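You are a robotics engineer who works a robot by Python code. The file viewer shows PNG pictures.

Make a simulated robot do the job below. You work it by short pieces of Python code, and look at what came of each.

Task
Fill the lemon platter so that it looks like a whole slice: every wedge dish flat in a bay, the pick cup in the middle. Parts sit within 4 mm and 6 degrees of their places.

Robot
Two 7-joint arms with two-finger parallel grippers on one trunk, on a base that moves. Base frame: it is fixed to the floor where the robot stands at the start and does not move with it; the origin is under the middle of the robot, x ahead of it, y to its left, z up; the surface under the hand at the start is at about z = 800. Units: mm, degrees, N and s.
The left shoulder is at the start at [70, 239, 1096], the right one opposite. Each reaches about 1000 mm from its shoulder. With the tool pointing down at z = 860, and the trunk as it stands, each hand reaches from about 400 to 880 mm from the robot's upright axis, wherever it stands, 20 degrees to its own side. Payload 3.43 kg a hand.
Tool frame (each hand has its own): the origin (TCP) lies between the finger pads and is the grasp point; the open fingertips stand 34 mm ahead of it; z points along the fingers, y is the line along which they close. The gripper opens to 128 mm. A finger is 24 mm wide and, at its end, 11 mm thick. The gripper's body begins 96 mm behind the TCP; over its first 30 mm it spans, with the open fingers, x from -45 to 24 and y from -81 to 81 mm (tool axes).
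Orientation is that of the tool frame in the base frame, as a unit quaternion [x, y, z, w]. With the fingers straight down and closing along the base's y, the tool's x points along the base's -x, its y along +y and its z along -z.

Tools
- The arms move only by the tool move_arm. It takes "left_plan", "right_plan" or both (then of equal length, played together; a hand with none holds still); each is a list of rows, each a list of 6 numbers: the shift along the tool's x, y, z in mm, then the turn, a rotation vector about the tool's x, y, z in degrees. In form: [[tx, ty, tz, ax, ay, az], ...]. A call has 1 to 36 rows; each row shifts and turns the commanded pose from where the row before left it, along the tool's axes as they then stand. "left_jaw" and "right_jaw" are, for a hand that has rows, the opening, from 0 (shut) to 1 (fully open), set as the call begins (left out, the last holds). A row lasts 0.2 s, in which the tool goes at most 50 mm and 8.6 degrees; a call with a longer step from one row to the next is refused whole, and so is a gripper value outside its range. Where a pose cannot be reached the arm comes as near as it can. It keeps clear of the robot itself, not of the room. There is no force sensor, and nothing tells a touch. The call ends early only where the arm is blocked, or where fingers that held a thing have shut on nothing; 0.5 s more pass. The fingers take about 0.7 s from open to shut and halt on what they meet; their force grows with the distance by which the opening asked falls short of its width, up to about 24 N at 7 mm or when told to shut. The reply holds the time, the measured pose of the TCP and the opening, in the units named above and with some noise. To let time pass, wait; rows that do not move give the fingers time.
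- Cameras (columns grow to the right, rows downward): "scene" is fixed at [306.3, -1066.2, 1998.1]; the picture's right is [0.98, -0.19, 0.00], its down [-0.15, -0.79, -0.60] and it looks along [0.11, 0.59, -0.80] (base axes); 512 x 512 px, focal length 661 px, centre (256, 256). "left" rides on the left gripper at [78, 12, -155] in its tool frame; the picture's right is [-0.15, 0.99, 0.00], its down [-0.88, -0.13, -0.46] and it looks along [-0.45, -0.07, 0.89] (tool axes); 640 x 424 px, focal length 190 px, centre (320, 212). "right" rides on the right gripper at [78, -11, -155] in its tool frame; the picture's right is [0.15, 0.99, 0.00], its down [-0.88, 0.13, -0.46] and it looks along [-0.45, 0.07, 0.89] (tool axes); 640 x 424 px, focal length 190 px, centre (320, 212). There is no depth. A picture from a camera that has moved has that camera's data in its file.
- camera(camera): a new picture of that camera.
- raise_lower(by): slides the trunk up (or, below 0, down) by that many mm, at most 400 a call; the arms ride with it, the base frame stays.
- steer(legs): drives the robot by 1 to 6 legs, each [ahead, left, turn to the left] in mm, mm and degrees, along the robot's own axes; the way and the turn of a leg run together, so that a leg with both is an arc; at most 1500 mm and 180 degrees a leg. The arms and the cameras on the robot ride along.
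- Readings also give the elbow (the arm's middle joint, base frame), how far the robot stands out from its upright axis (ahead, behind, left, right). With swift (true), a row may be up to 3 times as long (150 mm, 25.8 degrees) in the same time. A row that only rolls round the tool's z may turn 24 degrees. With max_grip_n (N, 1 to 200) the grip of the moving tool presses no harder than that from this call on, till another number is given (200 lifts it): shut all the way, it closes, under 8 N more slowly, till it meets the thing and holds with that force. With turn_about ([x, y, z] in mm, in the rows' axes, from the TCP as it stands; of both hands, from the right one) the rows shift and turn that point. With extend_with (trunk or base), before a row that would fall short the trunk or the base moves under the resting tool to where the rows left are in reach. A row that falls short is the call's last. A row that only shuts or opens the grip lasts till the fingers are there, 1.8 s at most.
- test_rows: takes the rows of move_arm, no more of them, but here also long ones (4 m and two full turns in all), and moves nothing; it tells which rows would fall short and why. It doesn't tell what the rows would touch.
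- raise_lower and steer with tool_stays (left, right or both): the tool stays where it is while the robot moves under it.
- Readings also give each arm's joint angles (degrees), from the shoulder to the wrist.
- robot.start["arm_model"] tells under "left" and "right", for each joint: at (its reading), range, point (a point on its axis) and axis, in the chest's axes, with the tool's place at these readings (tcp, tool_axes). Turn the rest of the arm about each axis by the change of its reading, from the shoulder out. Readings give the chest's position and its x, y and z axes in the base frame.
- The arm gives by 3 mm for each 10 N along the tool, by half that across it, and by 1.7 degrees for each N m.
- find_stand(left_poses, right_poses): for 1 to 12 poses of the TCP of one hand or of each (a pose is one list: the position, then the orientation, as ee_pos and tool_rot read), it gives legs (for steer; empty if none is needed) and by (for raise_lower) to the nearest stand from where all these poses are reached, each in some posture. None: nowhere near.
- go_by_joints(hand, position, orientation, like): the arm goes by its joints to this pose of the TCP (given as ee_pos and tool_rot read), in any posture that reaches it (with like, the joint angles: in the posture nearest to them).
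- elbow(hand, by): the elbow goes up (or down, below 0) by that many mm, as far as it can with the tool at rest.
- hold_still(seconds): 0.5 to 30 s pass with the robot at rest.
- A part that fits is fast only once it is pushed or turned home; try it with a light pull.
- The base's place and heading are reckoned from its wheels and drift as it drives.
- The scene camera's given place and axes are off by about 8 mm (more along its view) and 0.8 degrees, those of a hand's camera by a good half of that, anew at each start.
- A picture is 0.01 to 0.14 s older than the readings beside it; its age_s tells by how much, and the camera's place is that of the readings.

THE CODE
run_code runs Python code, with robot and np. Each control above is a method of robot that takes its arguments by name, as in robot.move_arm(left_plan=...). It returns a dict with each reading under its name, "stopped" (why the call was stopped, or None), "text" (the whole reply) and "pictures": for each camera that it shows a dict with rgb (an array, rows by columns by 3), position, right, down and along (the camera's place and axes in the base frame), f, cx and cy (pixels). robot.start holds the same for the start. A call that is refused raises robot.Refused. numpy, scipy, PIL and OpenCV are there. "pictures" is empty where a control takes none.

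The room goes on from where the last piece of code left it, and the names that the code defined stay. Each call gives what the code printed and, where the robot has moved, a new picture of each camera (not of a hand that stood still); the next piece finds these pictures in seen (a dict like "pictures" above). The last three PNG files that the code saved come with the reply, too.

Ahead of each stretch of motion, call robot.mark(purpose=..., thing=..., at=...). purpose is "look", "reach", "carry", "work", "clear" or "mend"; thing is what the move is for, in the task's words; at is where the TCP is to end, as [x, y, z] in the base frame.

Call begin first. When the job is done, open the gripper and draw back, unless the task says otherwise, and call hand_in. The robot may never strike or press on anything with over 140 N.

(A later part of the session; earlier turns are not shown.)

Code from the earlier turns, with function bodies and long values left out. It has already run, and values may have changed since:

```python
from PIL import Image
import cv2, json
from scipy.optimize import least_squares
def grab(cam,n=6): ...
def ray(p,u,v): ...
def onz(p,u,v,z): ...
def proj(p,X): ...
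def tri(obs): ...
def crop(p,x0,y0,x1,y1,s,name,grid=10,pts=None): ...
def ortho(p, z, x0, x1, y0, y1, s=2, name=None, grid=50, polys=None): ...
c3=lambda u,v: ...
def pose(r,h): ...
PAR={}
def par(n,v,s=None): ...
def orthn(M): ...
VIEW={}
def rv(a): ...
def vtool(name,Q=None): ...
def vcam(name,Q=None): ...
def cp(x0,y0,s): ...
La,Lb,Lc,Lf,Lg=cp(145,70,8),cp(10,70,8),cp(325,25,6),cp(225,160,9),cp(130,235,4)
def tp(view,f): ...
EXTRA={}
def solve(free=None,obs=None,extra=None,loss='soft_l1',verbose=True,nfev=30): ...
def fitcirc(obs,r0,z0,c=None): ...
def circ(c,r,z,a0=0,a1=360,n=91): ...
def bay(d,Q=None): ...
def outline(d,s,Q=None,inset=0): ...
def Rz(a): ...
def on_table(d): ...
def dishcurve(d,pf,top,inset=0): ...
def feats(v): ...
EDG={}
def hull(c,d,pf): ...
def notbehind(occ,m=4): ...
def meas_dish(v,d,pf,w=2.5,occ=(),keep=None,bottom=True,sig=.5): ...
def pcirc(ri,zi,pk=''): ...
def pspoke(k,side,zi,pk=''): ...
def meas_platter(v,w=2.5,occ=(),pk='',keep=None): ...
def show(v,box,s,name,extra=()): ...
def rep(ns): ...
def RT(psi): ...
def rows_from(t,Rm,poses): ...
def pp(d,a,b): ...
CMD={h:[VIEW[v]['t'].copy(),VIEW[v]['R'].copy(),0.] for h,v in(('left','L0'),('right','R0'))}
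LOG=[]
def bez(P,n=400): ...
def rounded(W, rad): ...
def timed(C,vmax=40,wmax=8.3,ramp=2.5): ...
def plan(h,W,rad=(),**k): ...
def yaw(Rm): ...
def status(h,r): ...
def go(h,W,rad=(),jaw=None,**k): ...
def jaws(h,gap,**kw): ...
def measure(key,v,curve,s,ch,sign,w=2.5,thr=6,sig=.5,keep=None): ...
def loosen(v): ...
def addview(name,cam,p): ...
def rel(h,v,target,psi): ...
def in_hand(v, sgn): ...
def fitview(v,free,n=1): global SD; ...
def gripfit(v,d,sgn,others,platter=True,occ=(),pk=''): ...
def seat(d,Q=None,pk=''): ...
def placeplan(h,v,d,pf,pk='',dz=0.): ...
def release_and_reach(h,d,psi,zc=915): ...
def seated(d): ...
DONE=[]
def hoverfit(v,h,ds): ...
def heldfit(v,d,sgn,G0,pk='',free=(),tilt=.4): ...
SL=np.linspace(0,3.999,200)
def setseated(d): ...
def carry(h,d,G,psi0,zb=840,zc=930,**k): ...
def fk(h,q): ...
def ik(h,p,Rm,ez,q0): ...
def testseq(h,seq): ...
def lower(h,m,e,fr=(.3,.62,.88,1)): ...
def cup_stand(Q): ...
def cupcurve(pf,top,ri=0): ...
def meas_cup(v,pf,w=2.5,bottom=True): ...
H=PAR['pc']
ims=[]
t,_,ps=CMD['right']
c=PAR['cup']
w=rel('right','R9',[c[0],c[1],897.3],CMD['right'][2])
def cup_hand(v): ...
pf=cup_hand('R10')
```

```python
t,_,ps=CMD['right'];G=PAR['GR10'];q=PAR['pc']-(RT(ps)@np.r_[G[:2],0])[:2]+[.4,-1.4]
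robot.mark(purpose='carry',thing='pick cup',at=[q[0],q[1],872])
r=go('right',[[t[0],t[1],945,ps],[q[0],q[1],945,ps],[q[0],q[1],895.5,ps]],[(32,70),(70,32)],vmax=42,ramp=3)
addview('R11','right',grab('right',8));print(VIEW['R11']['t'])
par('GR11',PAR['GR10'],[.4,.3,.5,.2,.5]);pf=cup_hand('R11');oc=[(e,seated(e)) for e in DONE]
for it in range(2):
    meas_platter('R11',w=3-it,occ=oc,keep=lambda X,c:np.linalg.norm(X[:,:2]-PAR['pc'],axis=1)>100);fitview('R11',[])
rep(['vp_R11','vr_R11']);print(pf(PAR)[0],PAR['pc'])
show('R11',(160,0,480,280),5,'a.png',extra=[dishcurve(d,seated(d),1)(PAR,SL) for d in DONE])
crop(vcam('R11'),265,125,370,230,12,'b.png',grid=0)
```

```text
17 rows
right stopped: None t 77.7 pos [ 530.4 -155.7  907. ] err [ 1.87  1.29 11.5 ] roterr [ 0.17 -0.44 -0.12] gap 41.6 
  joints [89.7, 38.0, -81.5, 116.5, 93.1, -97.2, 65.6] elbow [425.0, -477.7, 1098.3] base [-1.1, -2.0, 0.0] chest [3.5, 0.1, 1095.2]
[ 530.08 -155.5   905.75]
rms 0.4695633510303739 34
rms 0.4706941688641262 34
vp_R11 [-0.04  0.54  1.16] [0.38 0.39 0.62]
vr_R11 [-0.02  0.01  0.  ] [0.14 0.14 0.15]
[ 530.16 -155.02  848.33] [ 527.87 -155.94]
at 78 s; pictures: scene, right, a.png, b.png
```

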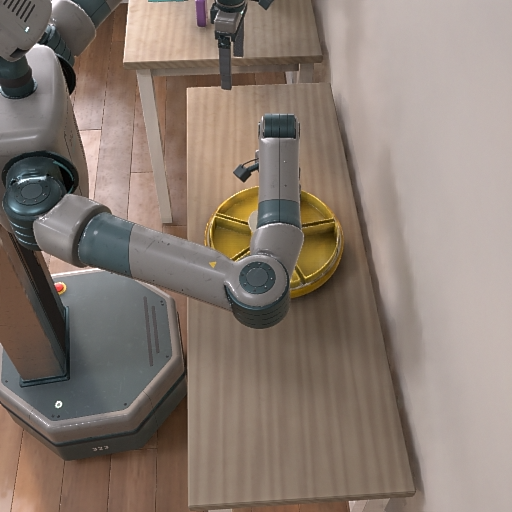

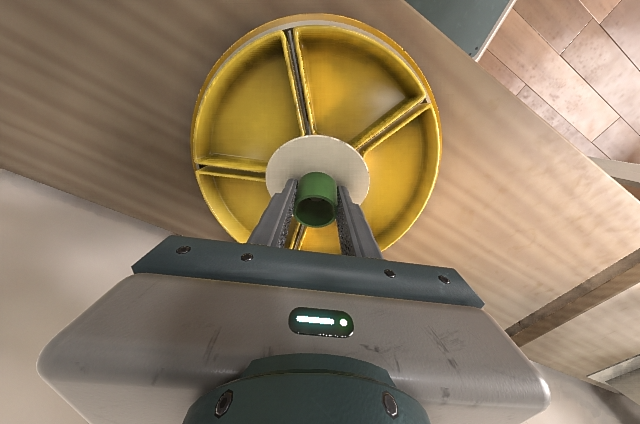

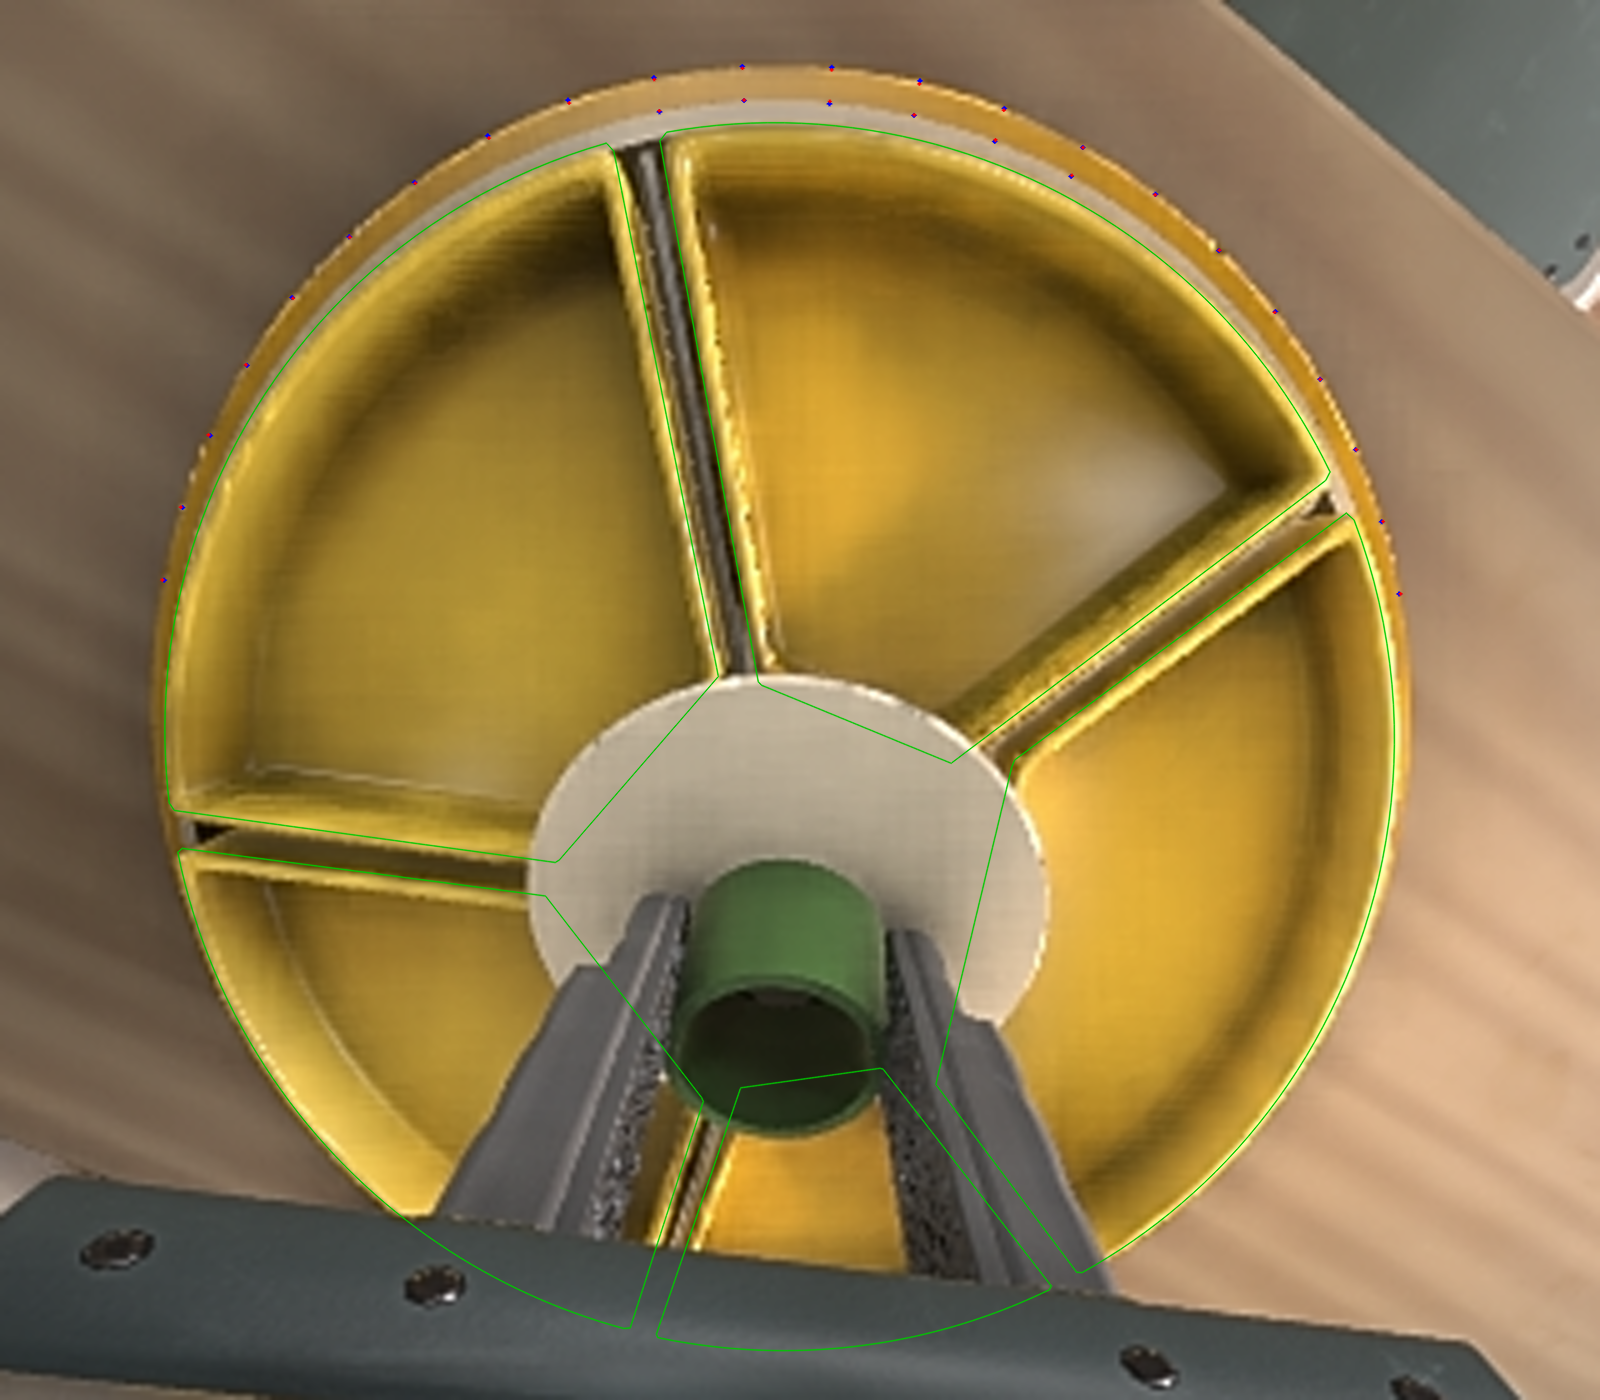

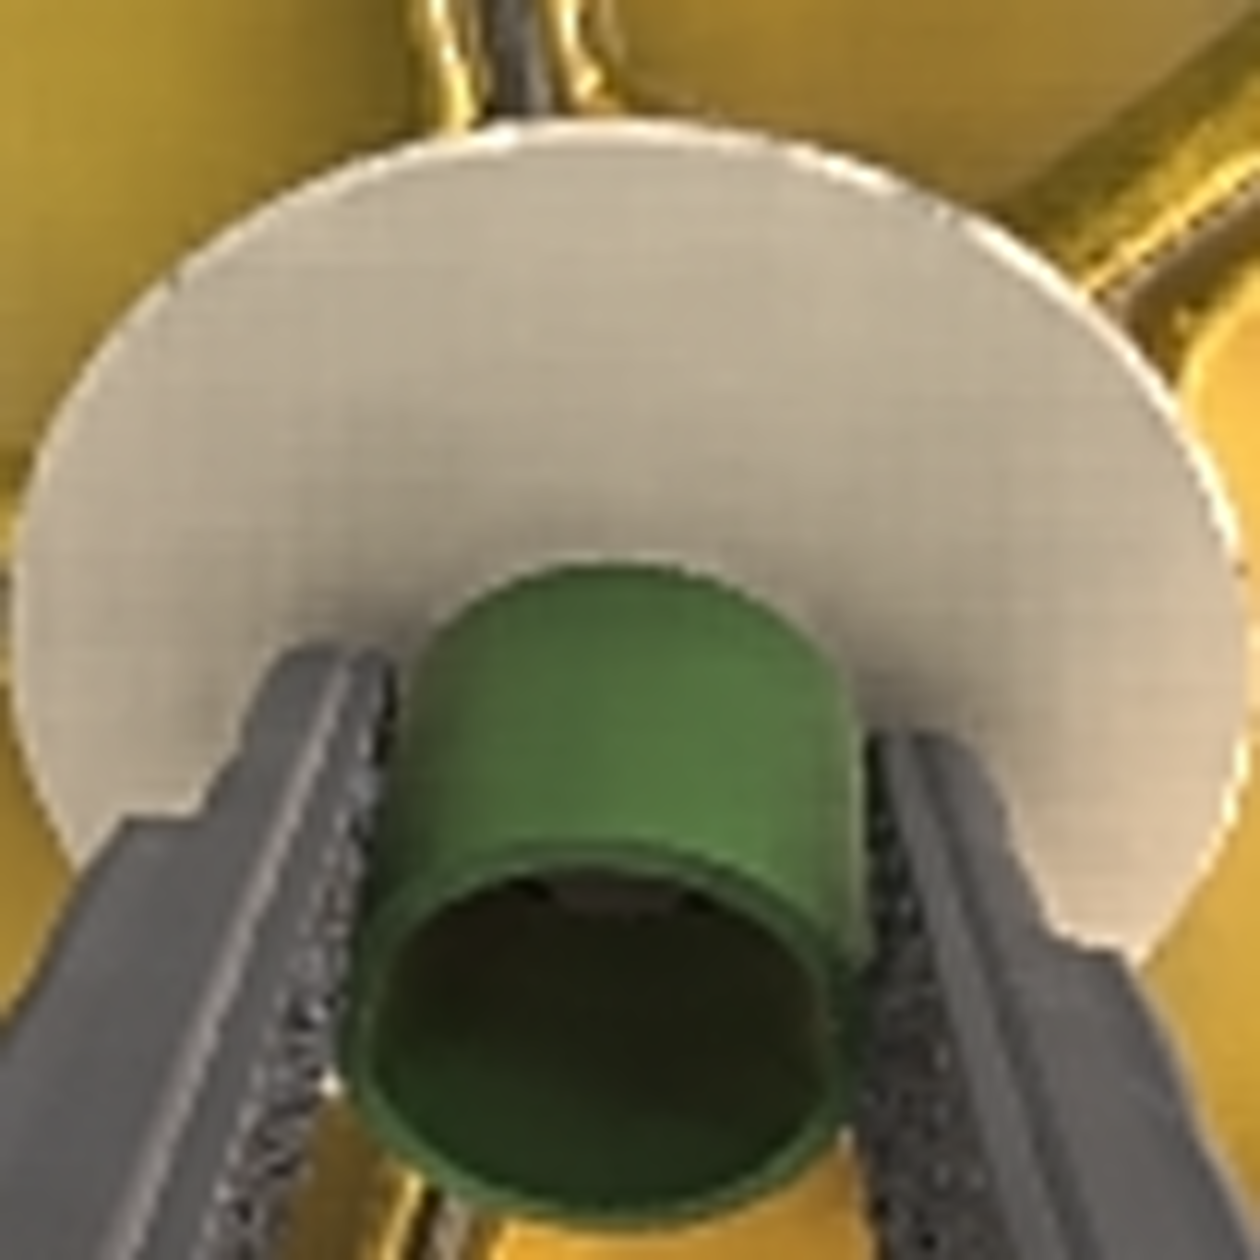

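```python
cL=vcam('L0')
for z in(798.5,800.5): print('foot',z,[np.linalg.norm(onz(cL,*Lb(*q),z)[:2]-PAR['cup'][:2]).round(1) for q in[(185,903),(240,920),(285,960),(302,1000),(293,1030)]])
f10=cp(240,110,8);f6=cp(410,175,8);f5=cp(400,175,9);c10=vcam('R10');c9=vcam('R9');c6=vcam('R6');c5=vcam('R5')
print('disc top',fitcirc([(c9,f10(*q)) for q in[(271,490),(949,520),(620,856),(820,782),(420,795)]]+[(c6,f6(*q)) for q in[(905,370),(830,215),(860,520),(440,808)]]+[(c5,f5(*q)) for q in[(884,340),(800,165),(440,787)]],58,838,c=[497,-628]))
print('disc bottom',fitcirc([(c9,f10(*q)) for q in[(610,185),(400,262),(820,260)]]+[(c6,f6(*q)) for q in[(50,520),(170,325),(400,187)]]+[(c5,f5(*q)) for q in[(140,295),(380,132)]],58,835,c=[497,-628]))
c11=vcam('R11');f=cp(265,125,12)
sets={'disc':[f(*q) for q in[(12,630),(60,830),(170,295),(1250,690),(1200,880),(1130,350)]],'discb':[f(*q) for q in[(620,117),(400,152),(850,157)]],
'top':[f(*q) for q in[(337,1020),(610,1226),(440,1172),(780,1172),(868,1040),(620,840)]],'in':[f(*q) for q in[(620,868),(372,1030),(610,1205),(840,1040)]],'bot':[f(*q) for q in[(620,562),(480,602),(760,602)]]}
def circres(x,pts,r,h):
    t=x[:3];Rd=rv([x[3],x[4],0]);n=Rd[:,2];c=t+n*h;o=c11['position'];out=[]
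    for uv in pts:
        d=ray(c11,*uv);X=o+d*((c-o)@n)/(d@n);out.append(np.linalg.norm(X-c)-r)
    return out
def res(x): return np.r_[circres(x,sets['disc'],57.5,0),circres(x,sets['discb'],57.5,-4),circres(x,sets['top'],21.8,38.2),circres(x,sets['in'],18.6,38.2),circres(x,sets['bot'],21.8,0)]
s=least_squares(res,[530,-155,865,0,15]);x=s.x;print(x,s.fun.round(1));n=rv([x[3],x[4],0])[:,2]
print('stem bottom centre',x[:3]-n*40,'hole',PAR['pc'],'tool',vtool('R11')[0])
pl=grab('left',6);addview('L13','left',pl);crop(vcam('L13'),470,0,640,90,8,'a.png',grid=0)
ps_=grab('scene',6);crop(ps_,200,170,350,310,8,'b.png',grid=0)
crop(cL,0,165,70,230,14,'c.png',pts=[circ(PAR['cup'],20,799),circ(PAR['cup'],57.5,839.5)])
```

```text
foot 798.5 [np.float64(19.3), np.float64(21.0), np.float64(20.5), np.float64(19.7), np.float64(20.6)]
foot 800.5 [np.float64(20.8), np.float64(23.8), np.float64(23.6), np.float64(22.2), np.float64(21.4)]
disc top (array([  57.55,  836.02,  496.85, -628.32]), array([-0.3, -0. ,  0.4, -0.3, -0.4,  0.2,  0.2, -0.3, -0.1, -0.1,  0.3,  0.4]))
disc bottom (array([  56.93,  831.45,  496.02, -628.13]), array([ 0.2, -0.2, -0. ,  0. ,  0.2, -0.3, -0.4,  0.4]))
[ 526.9  -155.46  867.19   -3.48   16.81] [-0.5 -1.   0.3 -0.8 -0.9  0.8  0.7  0.4  0.6 -0.2  0.6 -0.2 -0.9 -0.3 -0.3  0.2  0.2  1.   0.6 -0.6 -0.6 -0.7]
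stem bottom centre [ 515.34 -157.85  828.97] hole [ 527.87 -155.94] tool [ 530.04 -154.96  906.91]
at 78 s; pictures: a.png, b.png, c.png
```

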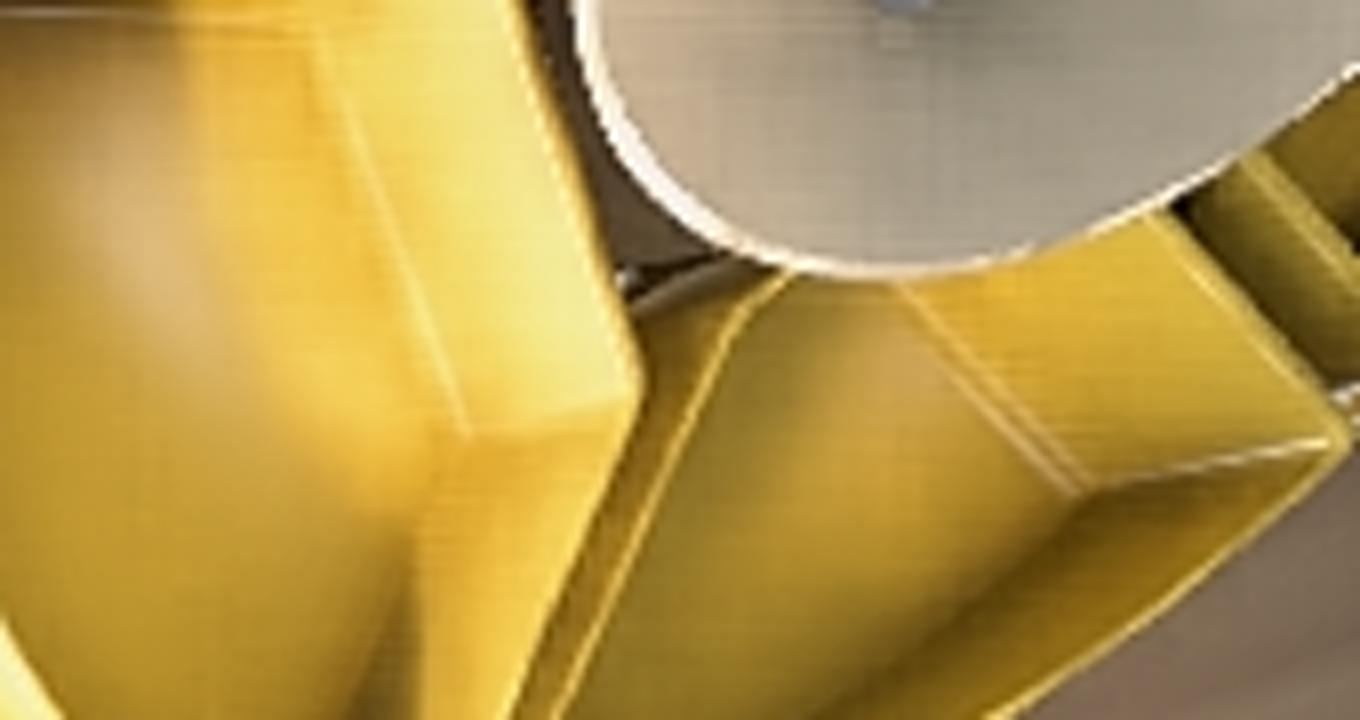

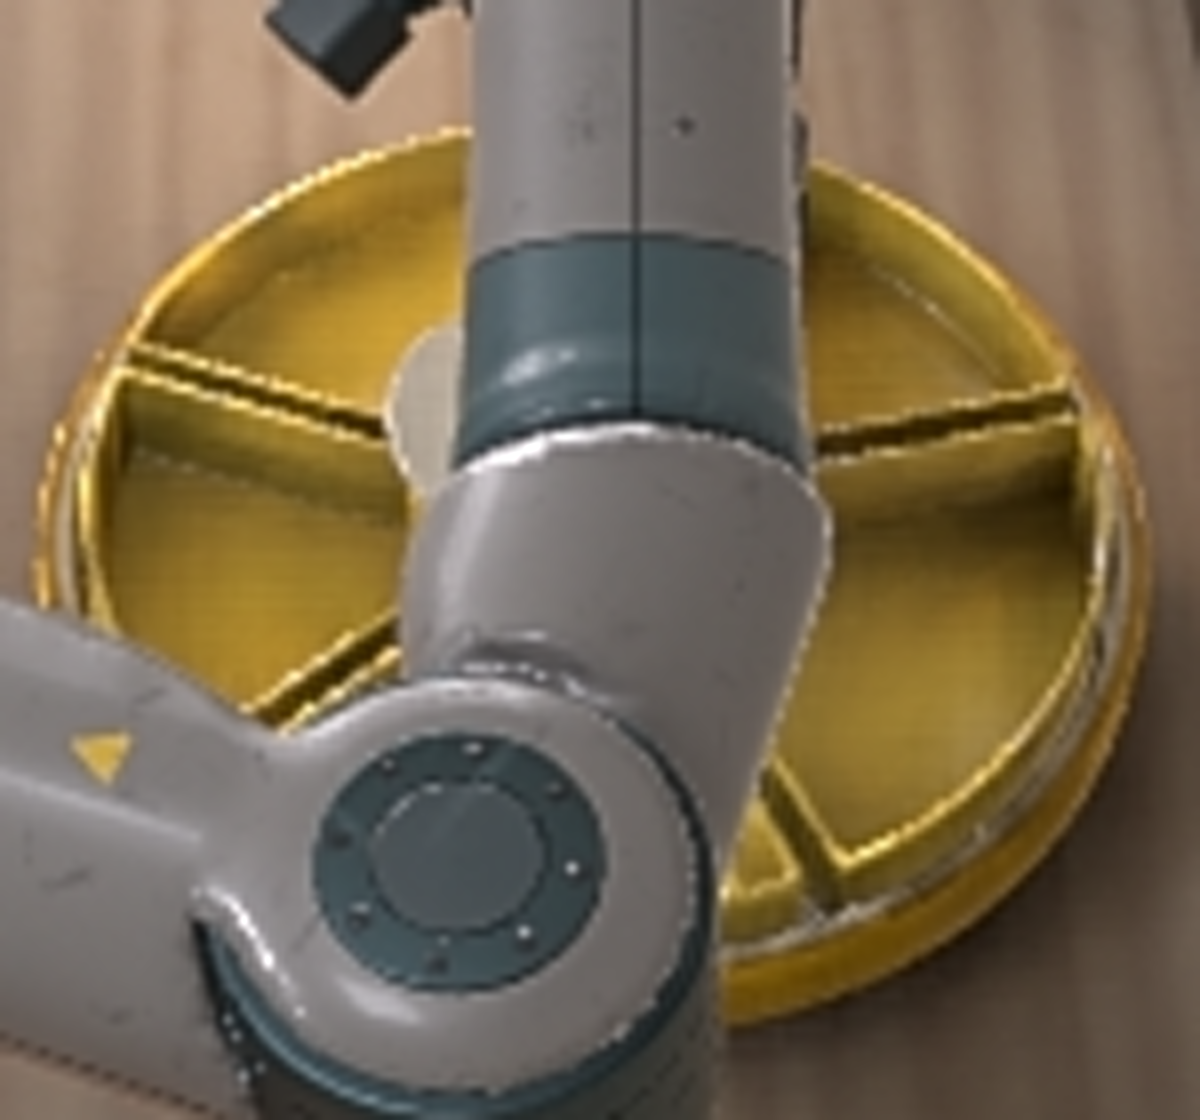

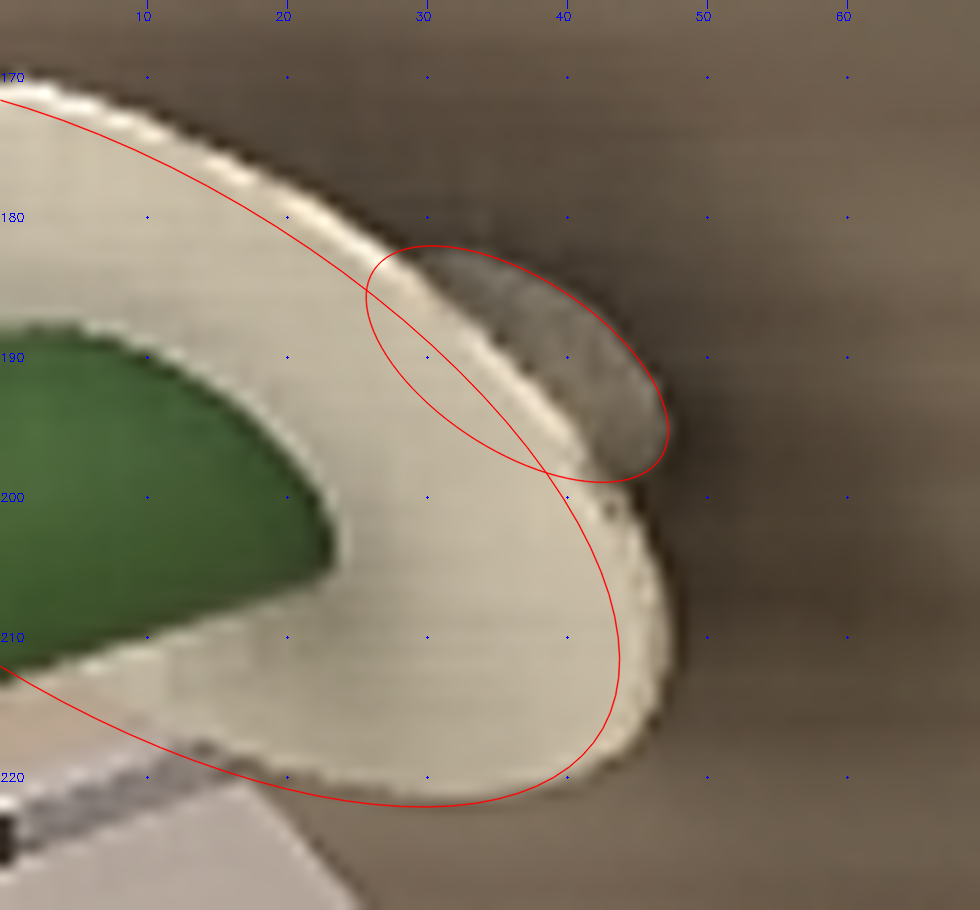

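```python
for k in [k for k in EXTRA if k[1]=='cup' or k==('R10','flat')]: EXTRA.pop(k);EDG.pop(k,None)
par('cs',[21.8,18.6,20.7,57.3,41.5,4],[.4,1,1,1,2,1]) # r top, r inner, r bottom, r disc, height, disc thickness
par('cup',[496.8,-628.1,836],3)
def ccurve(pf,ri,zf):
    def f(Q,s):
        t,Rm=pf(Q);a=-np.radians(s);r=Q['cs'][ri];z={1:Q['cs'][4],0:0,-1:-Q['cs'][5]}[zf]
        return np.stack([r*np.cos(a),r*np.sin(a),np.full(len(a),z)],-1)@Rm.T+t
    return f
def fingers_free(v,gap,m=3):
    t,Rm=vtool(v)
    def k(X,c):
        u=proj(c,X);ok=np.ones(len(u),bool)
        for sg in(1,-1):
            B=np.array([[x,sg*(gap/2+y),z] for x,y,z in[(12,0,34),(-12,0,34),(12,11,34),(-12,11,34),(13,18,0),(-13,18,0),(14,0,-80),(-14,0,-80),(14,20,-80),(-14,20,-80)]])@Rm.T+t
            hh=cv2.convexHull(proj(c,B).astype(np.float32));ok&=np.array([cv2.pointPolygonTest(hh,(float(a),float(b)),True)<-m for a,b in u])
        return ok
    return k
def meas_cup2(v,pf,w=2.5,keep=None,green=True):
    V=feats(v);im=V['p']['rgb'].astype(float)
    if 'Gr' not in V: V['Gr']=-(im[...,0]-.6*im[...,1])*2
    M0=V['M'];V['M']=M0*0
    c=vcam(v);t,Rm=pf(PAR);o=Rm.T@(c['position']-t)
    def fac(s,r): a=-np.radians(s);return o[0]*np.cos(a)+o[1]*np.sin(a)-r
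    s=np.arange(0,360,10.)
    hh=cv2.convexHull(proj(c,np.vstack([ccurve(pf,0,1)(PAR,s),ccurve(pf,2,0)(PAR,s)])).astype(np.float32))
    kd=lambda X,c:np.array([cv2.pointPolygonTest(hh,(float(a),float(b)),True)<-4 for a,b in proj(c,X)])&(True if keep is None else keep(X,c))
    if green:
        measure((v,'cup','t'),v,ccurve(pf,0,1),s[fac(s,21)<-10],'Gr',-1,w,thr=4,keep=keep)
        measure((v,'cup','b'),v,ccurve(pf,2,0),s[fac(s,21)>10],'Gr',-1,w,thr=4,keep=keep)
        measure((v,'cup','i'),v,ccurve(pf,1,1),s[fac(s,21)>15] if v[0]!='S' else [],'Lu',1,min(w,1.5),thr=4,keep=keep)
    s=np.arange(0,360,6.)
    measure((v,'cup','dt'),v,ccurve(pf,3,0),s[fac(s,57)<0],'Bl',-1,w,thr=8,keep=kd)
    measure((v,'cup','db'),v,ccurve(pf,3,-1),s[fac(s,57)>=0],'Bl',-1,w,thr=8,keep=kd)
    V['M']=M0
def cup_hand(v):
    B=np.diag([-1.,1,-1])
    def pf(Q):
        t,Rm=vtool(v,Q);G=Q['G'+v];return t+Rm@G[:3],Rm@rv(np.r_[G[3:5],0])@B
    return pf
par('GR10',[.3,-.3,62,0,0],[2,.5,2,.3,.3])
t,Rm=vtool('R11');par('GR11',np.r_[Rm.T@(x[:3]-t),0,17],[5,1,5,1.5,5])
for it in range(3):
    for v in('R5','R6','S0','R9'):meas_cup2(v,cup_stand,w=2.5,keep=None if v=='S0' else fingers_free(v,{'R5':118,'R6':98,'R9':71.4}[v]))
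    meas_cup2('R10',cup_hand('R10'),keep=fingers_free('R10',43.6));meas_cup2('R11',cup_hand('R11'),w=3,keep=fingers_free('R11',41.6))
    SD=solve(free=['cup','cs','GR10','GR11','vp_R9','vr_R9'],obs=[],extra=[e for k,e in EXTRA.items() if k[1]=='cup'])
rep(['cup','cs','GR10','GR11','vp_R9'])
STEM=PAR['cup'][2]-799
tc,Rc=cup_hand('R11')(PAR);sb=tc-Rc[:,2]*STEM;print('disc',tc,'stem bottom',sb,'tilt',np.degrees(np.arccos(Rc[2,2])))
show('R11',(250,120,385,240),9,'a.png')
t,Rm=vtool('R11');n=Rc[:,2];ax=np.cross(n,[0,0,1]);ax=ax/np.linalg.norm(ax)*np.degrees(np.arccos(n[2]))
sb1=np.r_[PAR['pc'],838];poses=[]
for fz,fr in((3,0),(10,.03),(13,.25),(13,.55),(11,.85),(None,1)):
    p=sb+(sb1-sb)*fr;p[2]=sb[2]+fz if fz is not None else sb1[2];Rk=rv(ax*fr)
    poses.append((p+Rk@(t-sb)+[0,-1.2,0],Rk@Rm));print(p,poses[-1][0])
rowsM=rows_from(CMD['right'][0],CMD['right'][1],poses);print(np.array(rowsM));print(robot.test_rows(right_plan=rowsM)['text'])
print(LOG[-1][1]['text'])
```

```text
rms 0.6004341805425432 507
rms 0.6100848854932489 515
rms 0.6088878561093507 514
cup [ 496.75 -628.21  836.88] [0.09 0.09 0.17]
cs [22.03 18.34 20.59 57.43 40.51  3.47] [0.13 0.12 0.1  0.09 0.21 0.31]
GR10 [ 1.14 -0.52 60.34  0.05  0.44] [0.16 0.11 0.48 0.22 0.18]
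GR11 [ 4.41 -0.19 39.46 -0.34 16.77] [0.16 0.11 0.43 0.3  0.37]
vp_R9 [-0.86  0.97 -0.59] [0.25 0.22 0.45]
disc [ 526.05 -155.94  867.41] stem bottom [ 515.59 -158.01  831.06] tilt 16.341003035603297
[ 515.59 -158.01  834.06] [ 530.04 -156.16  909.91]
[ 515.96 -157.94  841.06] [ 529.77 -156.23  917.03]
[ 518.66 -157.49  844.06] [ 527.77 -156.7   920.77]
[ 522.35 -156.87  844.06] [ 524.99 -157.36  921.28]
[ 526.03 -156.25  842.06] [ 522.2  -158.02  919.23]
[ 527.87 -155.94  838.  ] [ 520.8  -158.35  914.93]
[[ -1.65   0.46 -14.41  -0.2   -0.43   0.07]
 [  0.22   0.02  -7.13   0.02  -0.49  -0.  ]
 [  1.99   0.    -3.77   0.12  -3.59  -0.01]
 [  2.81  -0.01  -0.74   0.16  -4.9   -0.02]
 [  3.17  -0.01   1.55   0.16  -4.9   -0.02]
 [  2.45   0.01   3.81   0.08  -2.45  -0.01]]
every row is in reach
clock: 77.7
left_ee_pos: [498.2, 231.7, 1030.1]
left_tool_rot: [0.981, -0.191, -0.001, 0.0]
left_finger_gap: 117.8
left_joint angles: [107.7, 47.7, -83.9, 117.7, -70.4, 101.1, 50.5]
left_elbow: [366.5, 532.3, 1194.1]
right_ee_pos: [530.4, -155.7, 907.0]
right_tool_rot: [-0.113, 0.994, 0.001, 0.004]
right_finger_gap: 41.6
right_joint angles: [89.7, 38.0, -81.5, 116.5, 93.1, -97.2, 65.6]
right_elbow: [425.0, -477.7, 1098.3]
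right joints allow a turn about the tool's z of: [100.0, -230.0]
trunk travel left (down, up): [-575.0, 365.0]
robot x, y, heading: [-1.1, -2.0, 0.0]
stands out: [590.0, 299.0, 607.0, 550.0]
chest position: [3.5, 0.1, 1095.2]
chest axes: [[1.0, 0.0, -0.003], [0.0, 1.0, -0.0006], [0.003, 0.0006, 1.0]]
at 78 s; pictures: scene, a.png
```

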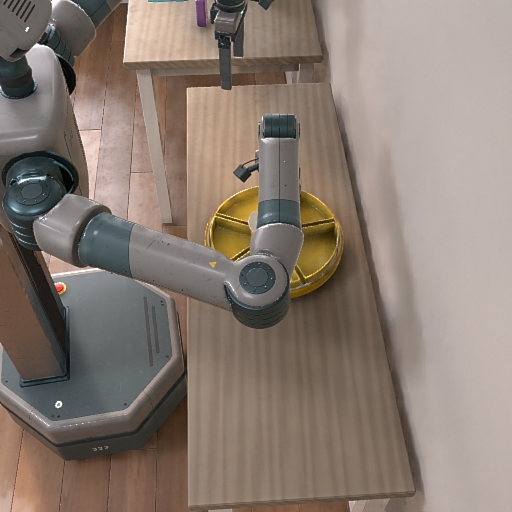

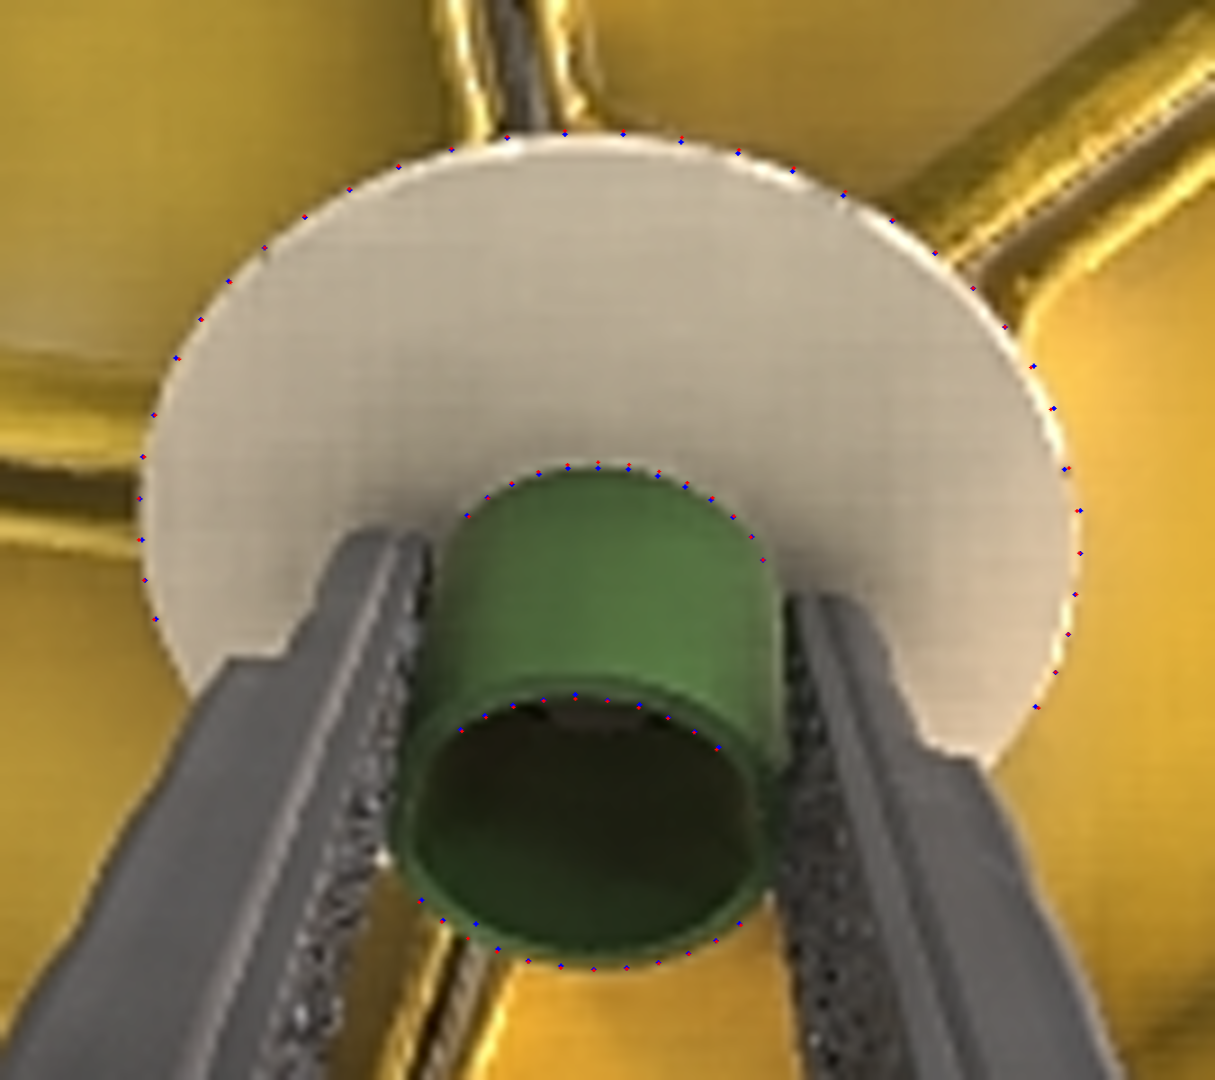

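```python
robot.mark(purpose='mend',thing='pick cup',at=(poses[-1][0]-[0,0,25]).tolist())
r=robot.move_arm(right_plan=rowsM);CMD['right']=[poses[-1][0],poses[-1][1],CMD['right'][2]];LOG.append(('right',r));status('right',r)
def cupview(v,G0,gap):
    addview(v,'right',grab('right',8));print(VIEW[v]['t'])
    par('G'+v,G0,[3,.6,3,1,4]);pf=cup_hand(v);oc=[(e,seated(e)) for e in DONE]
    for it in range(3):
        meas_platter(v,w=3-it*.5,occ=oc,keep=lambda X,c:np.linalg.norm(X[:,:2]-PAR['pc'],axis=1)>100)
        meas_cup2(v,pf,w=4-it,keep=fingers_free(v,gap));fitview(v,['G'+v])
    rep(['vp_'+v,'vr_'+v,'G'+v]);tc,Rc=pf(PAR);sb=tc-Rc[:,2]*STEM
    print('true-cmd',vtool(v)[0]-CMD['right'][0],'disc',tc,'stem bottom',sb,'tilt',np.degrees(Rc[:2,2]),'hole',PAR['pc']);return tc,Rc,sb
tc,Rc,sb=cupview('R12',PAR['GR11'],r['right_finger_gap'])
show('R12',(160,0,480,280),5,'a.png',extra=[dishcurve(d,seated(d),1)(PAR,SL) for d in DONE])
```

```text
right stopped: None t 79.5 pos [ 521.6 -158.2  915.4] err [0.8  0.15 0.47] roterr [ 0.13  0.27 -0.02] gap 41.6 
  joints [90.5, 42.5, -81.4, 130.4, 79.7, -92.3, 74.0] elbow [408.9, -507.1, 1102.9] base [-1.2, -2.0, 0.0] chest [4.2, 0.6, 1094.2]
[ 519.42 -156.35  915.75]
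rms 0.6024032176210719 104
rms 0.608120297662002 104
rms 0.6041158579673661 104
vp_R12 [ 0.8  -0.57  0.33] [0.33 0.34 0.56]
vr_R12 [ 0.04 -0.04 -0.01] [0.14 0.14 0.15]
GR12 [ 4.42 -0.22 39.37 -0.44 16.87] [0.14 0.11 0.32 0.3  0.34]
true-cmd [-0.58  1.43  1.14] disc [ 527.22 -155.72  877.09] stem bottom [ 527.09 -155.64  839.22] tilt [ 0.19 -0.12] hole [ 527.87 -155.94]
at 79 s; pictures: scene, right, a.png
```

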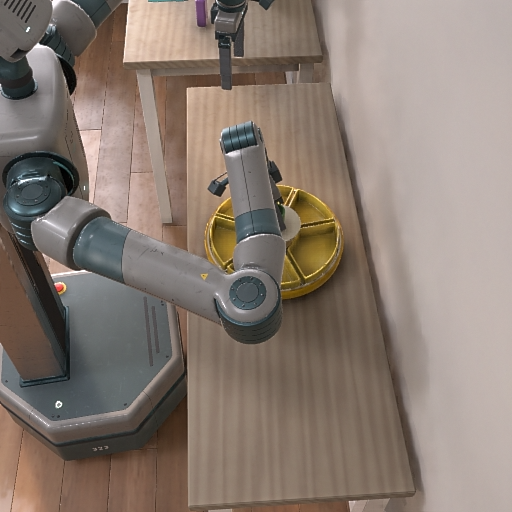

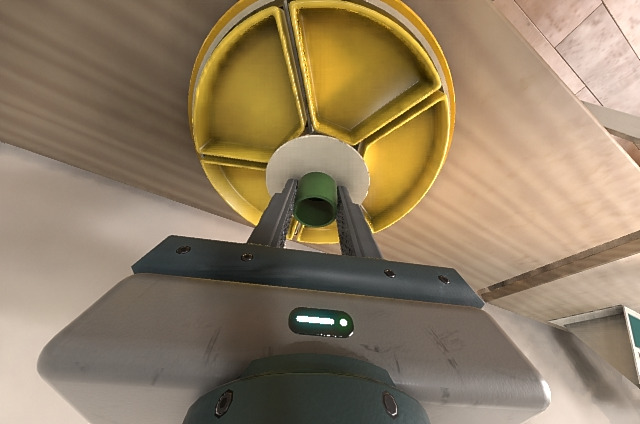

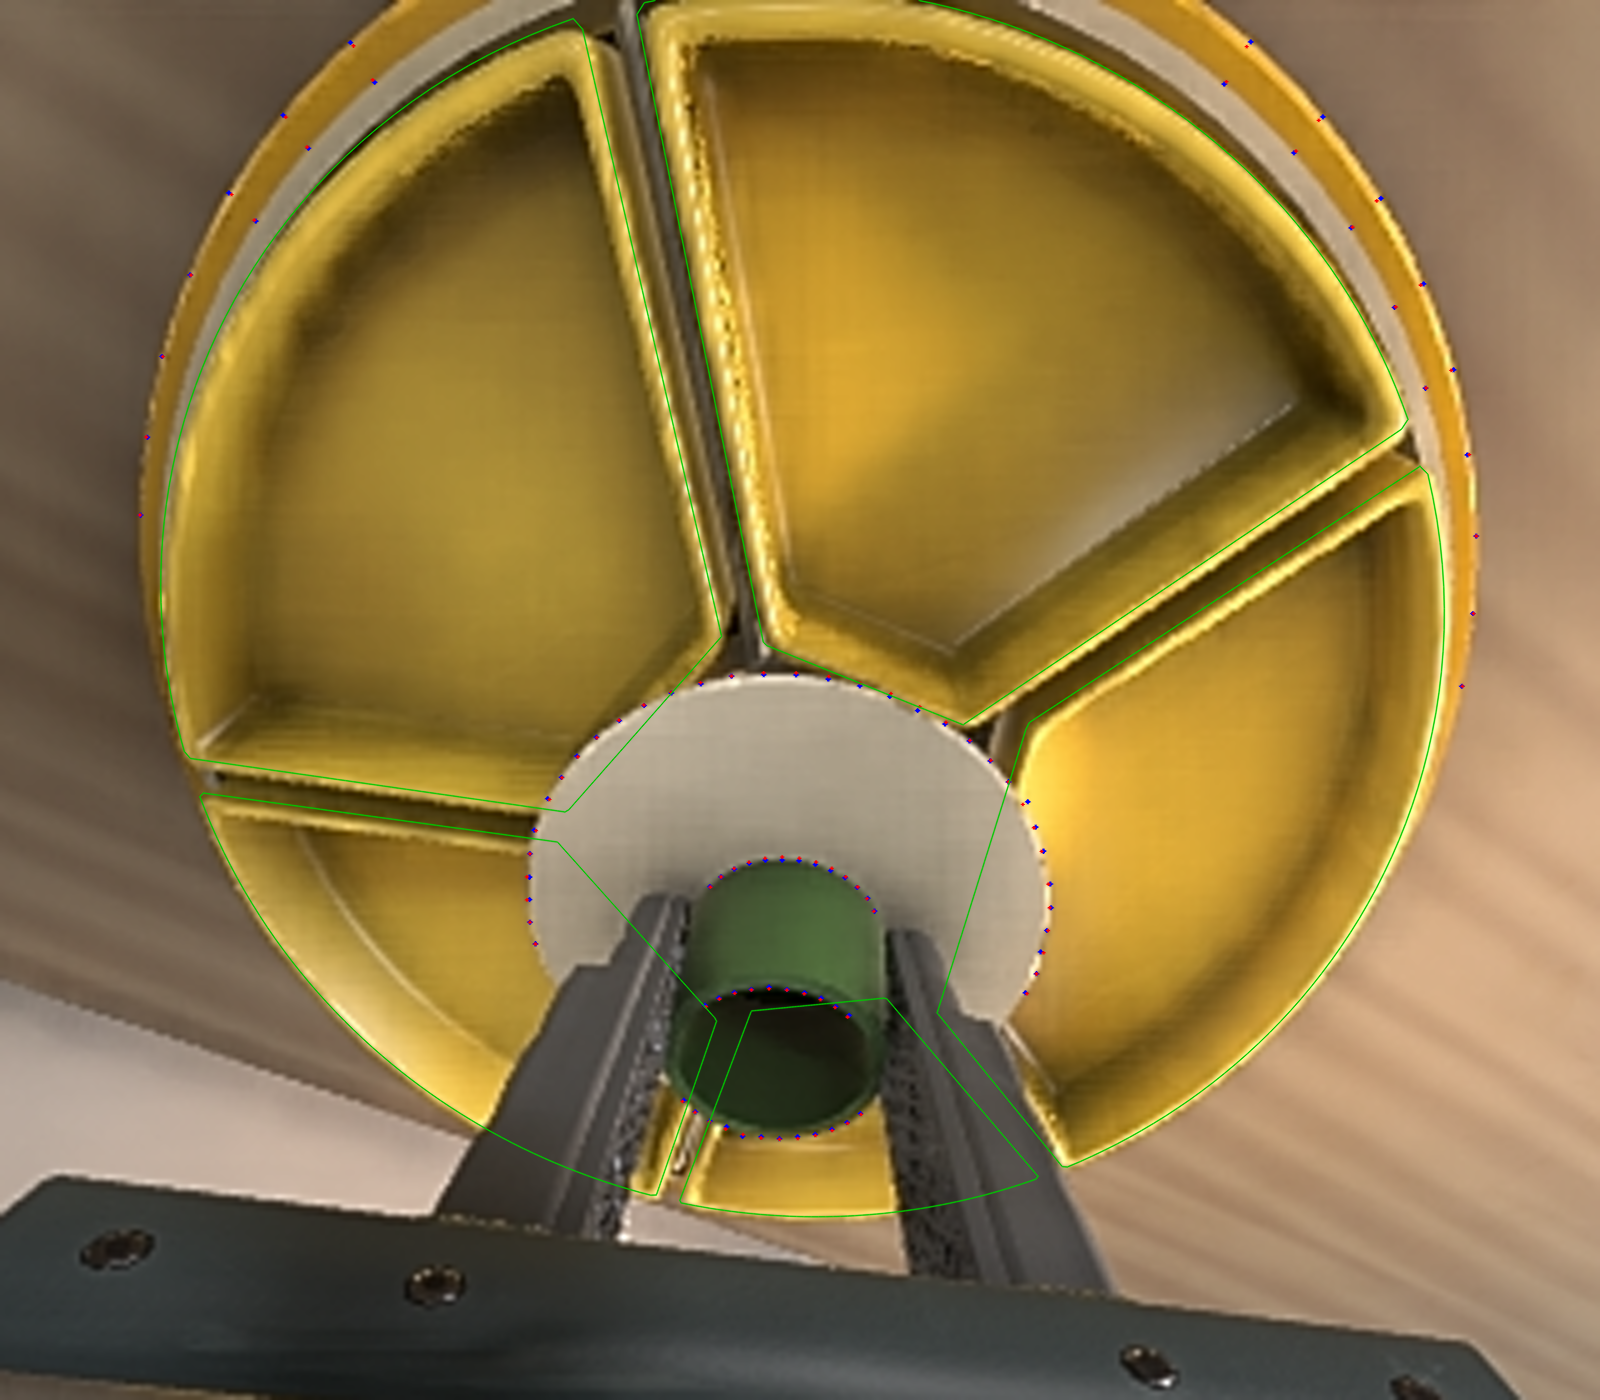

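```python
t,Rm,ps=CMD['right'];d=np.r_[(PAR['pc']-sb[:2])*.85,812.1-sb[2]];e=t+d
robot.mark(purpose='carry',thing='pick cup',at=e.tolist())
T=[t+d*[1,1,f] for f in(.1,.27,.45,.65,.82,.94,1)]
r=robot.move_arm(right_plan=rows_from(t,Rm,[(q,Rm) for q in T]));CMD['right'][0]=e;status('right',r)
tc,Rc,sb=cupview('R13',PAR['GR12'],r['right_finger_gap'])
show('R13',(160,0,480,280),5,'a.png',extra=[dishcurve(d,seated(d),1)(PAR,SL) for d in DONE])
```

```text
right stopped: None t 81.1 pos [ 520.9 -158.2  891. ] err [-0.57  0.4   3.18] roterr [-0.07  0.02 -0.05] gap 41.6 
  joints [87.8, 42.7, -82.8, 130.7, 76.0, -91.3, 74.1] elbow [403.3, -502.9, 1085.0] base [-1.2, -2.0, 0.0] chest [3.8, 0.7, 1094.3]
[ 520.55 -156.64  891.25]
rms 0.46600702185723825 101
rms 0.45885697819916255 102
rms 0.46595096249534806 102
vp_R13 [ 0.09 -0.54  0.03] [0.29 0.3  0.52]
vr_R13 [ 0.05 -0.02 -0.01] [0.14 0.14 0.15]
GR13 [ 4.44 -0.15 39.44 -0.44 16.93] [0.14 0.1  0.31 0.3  0.34]
true-cmd [-0.83  1.42  3.46] disc [ 527.74 -156.    852.25] stem bottom [ 527.69 -155.99  814.38] tilt [ 0.08 -0.01] hole [ 527.87 -155.94]
at 81 s; pictures: scene, right, a.png
```

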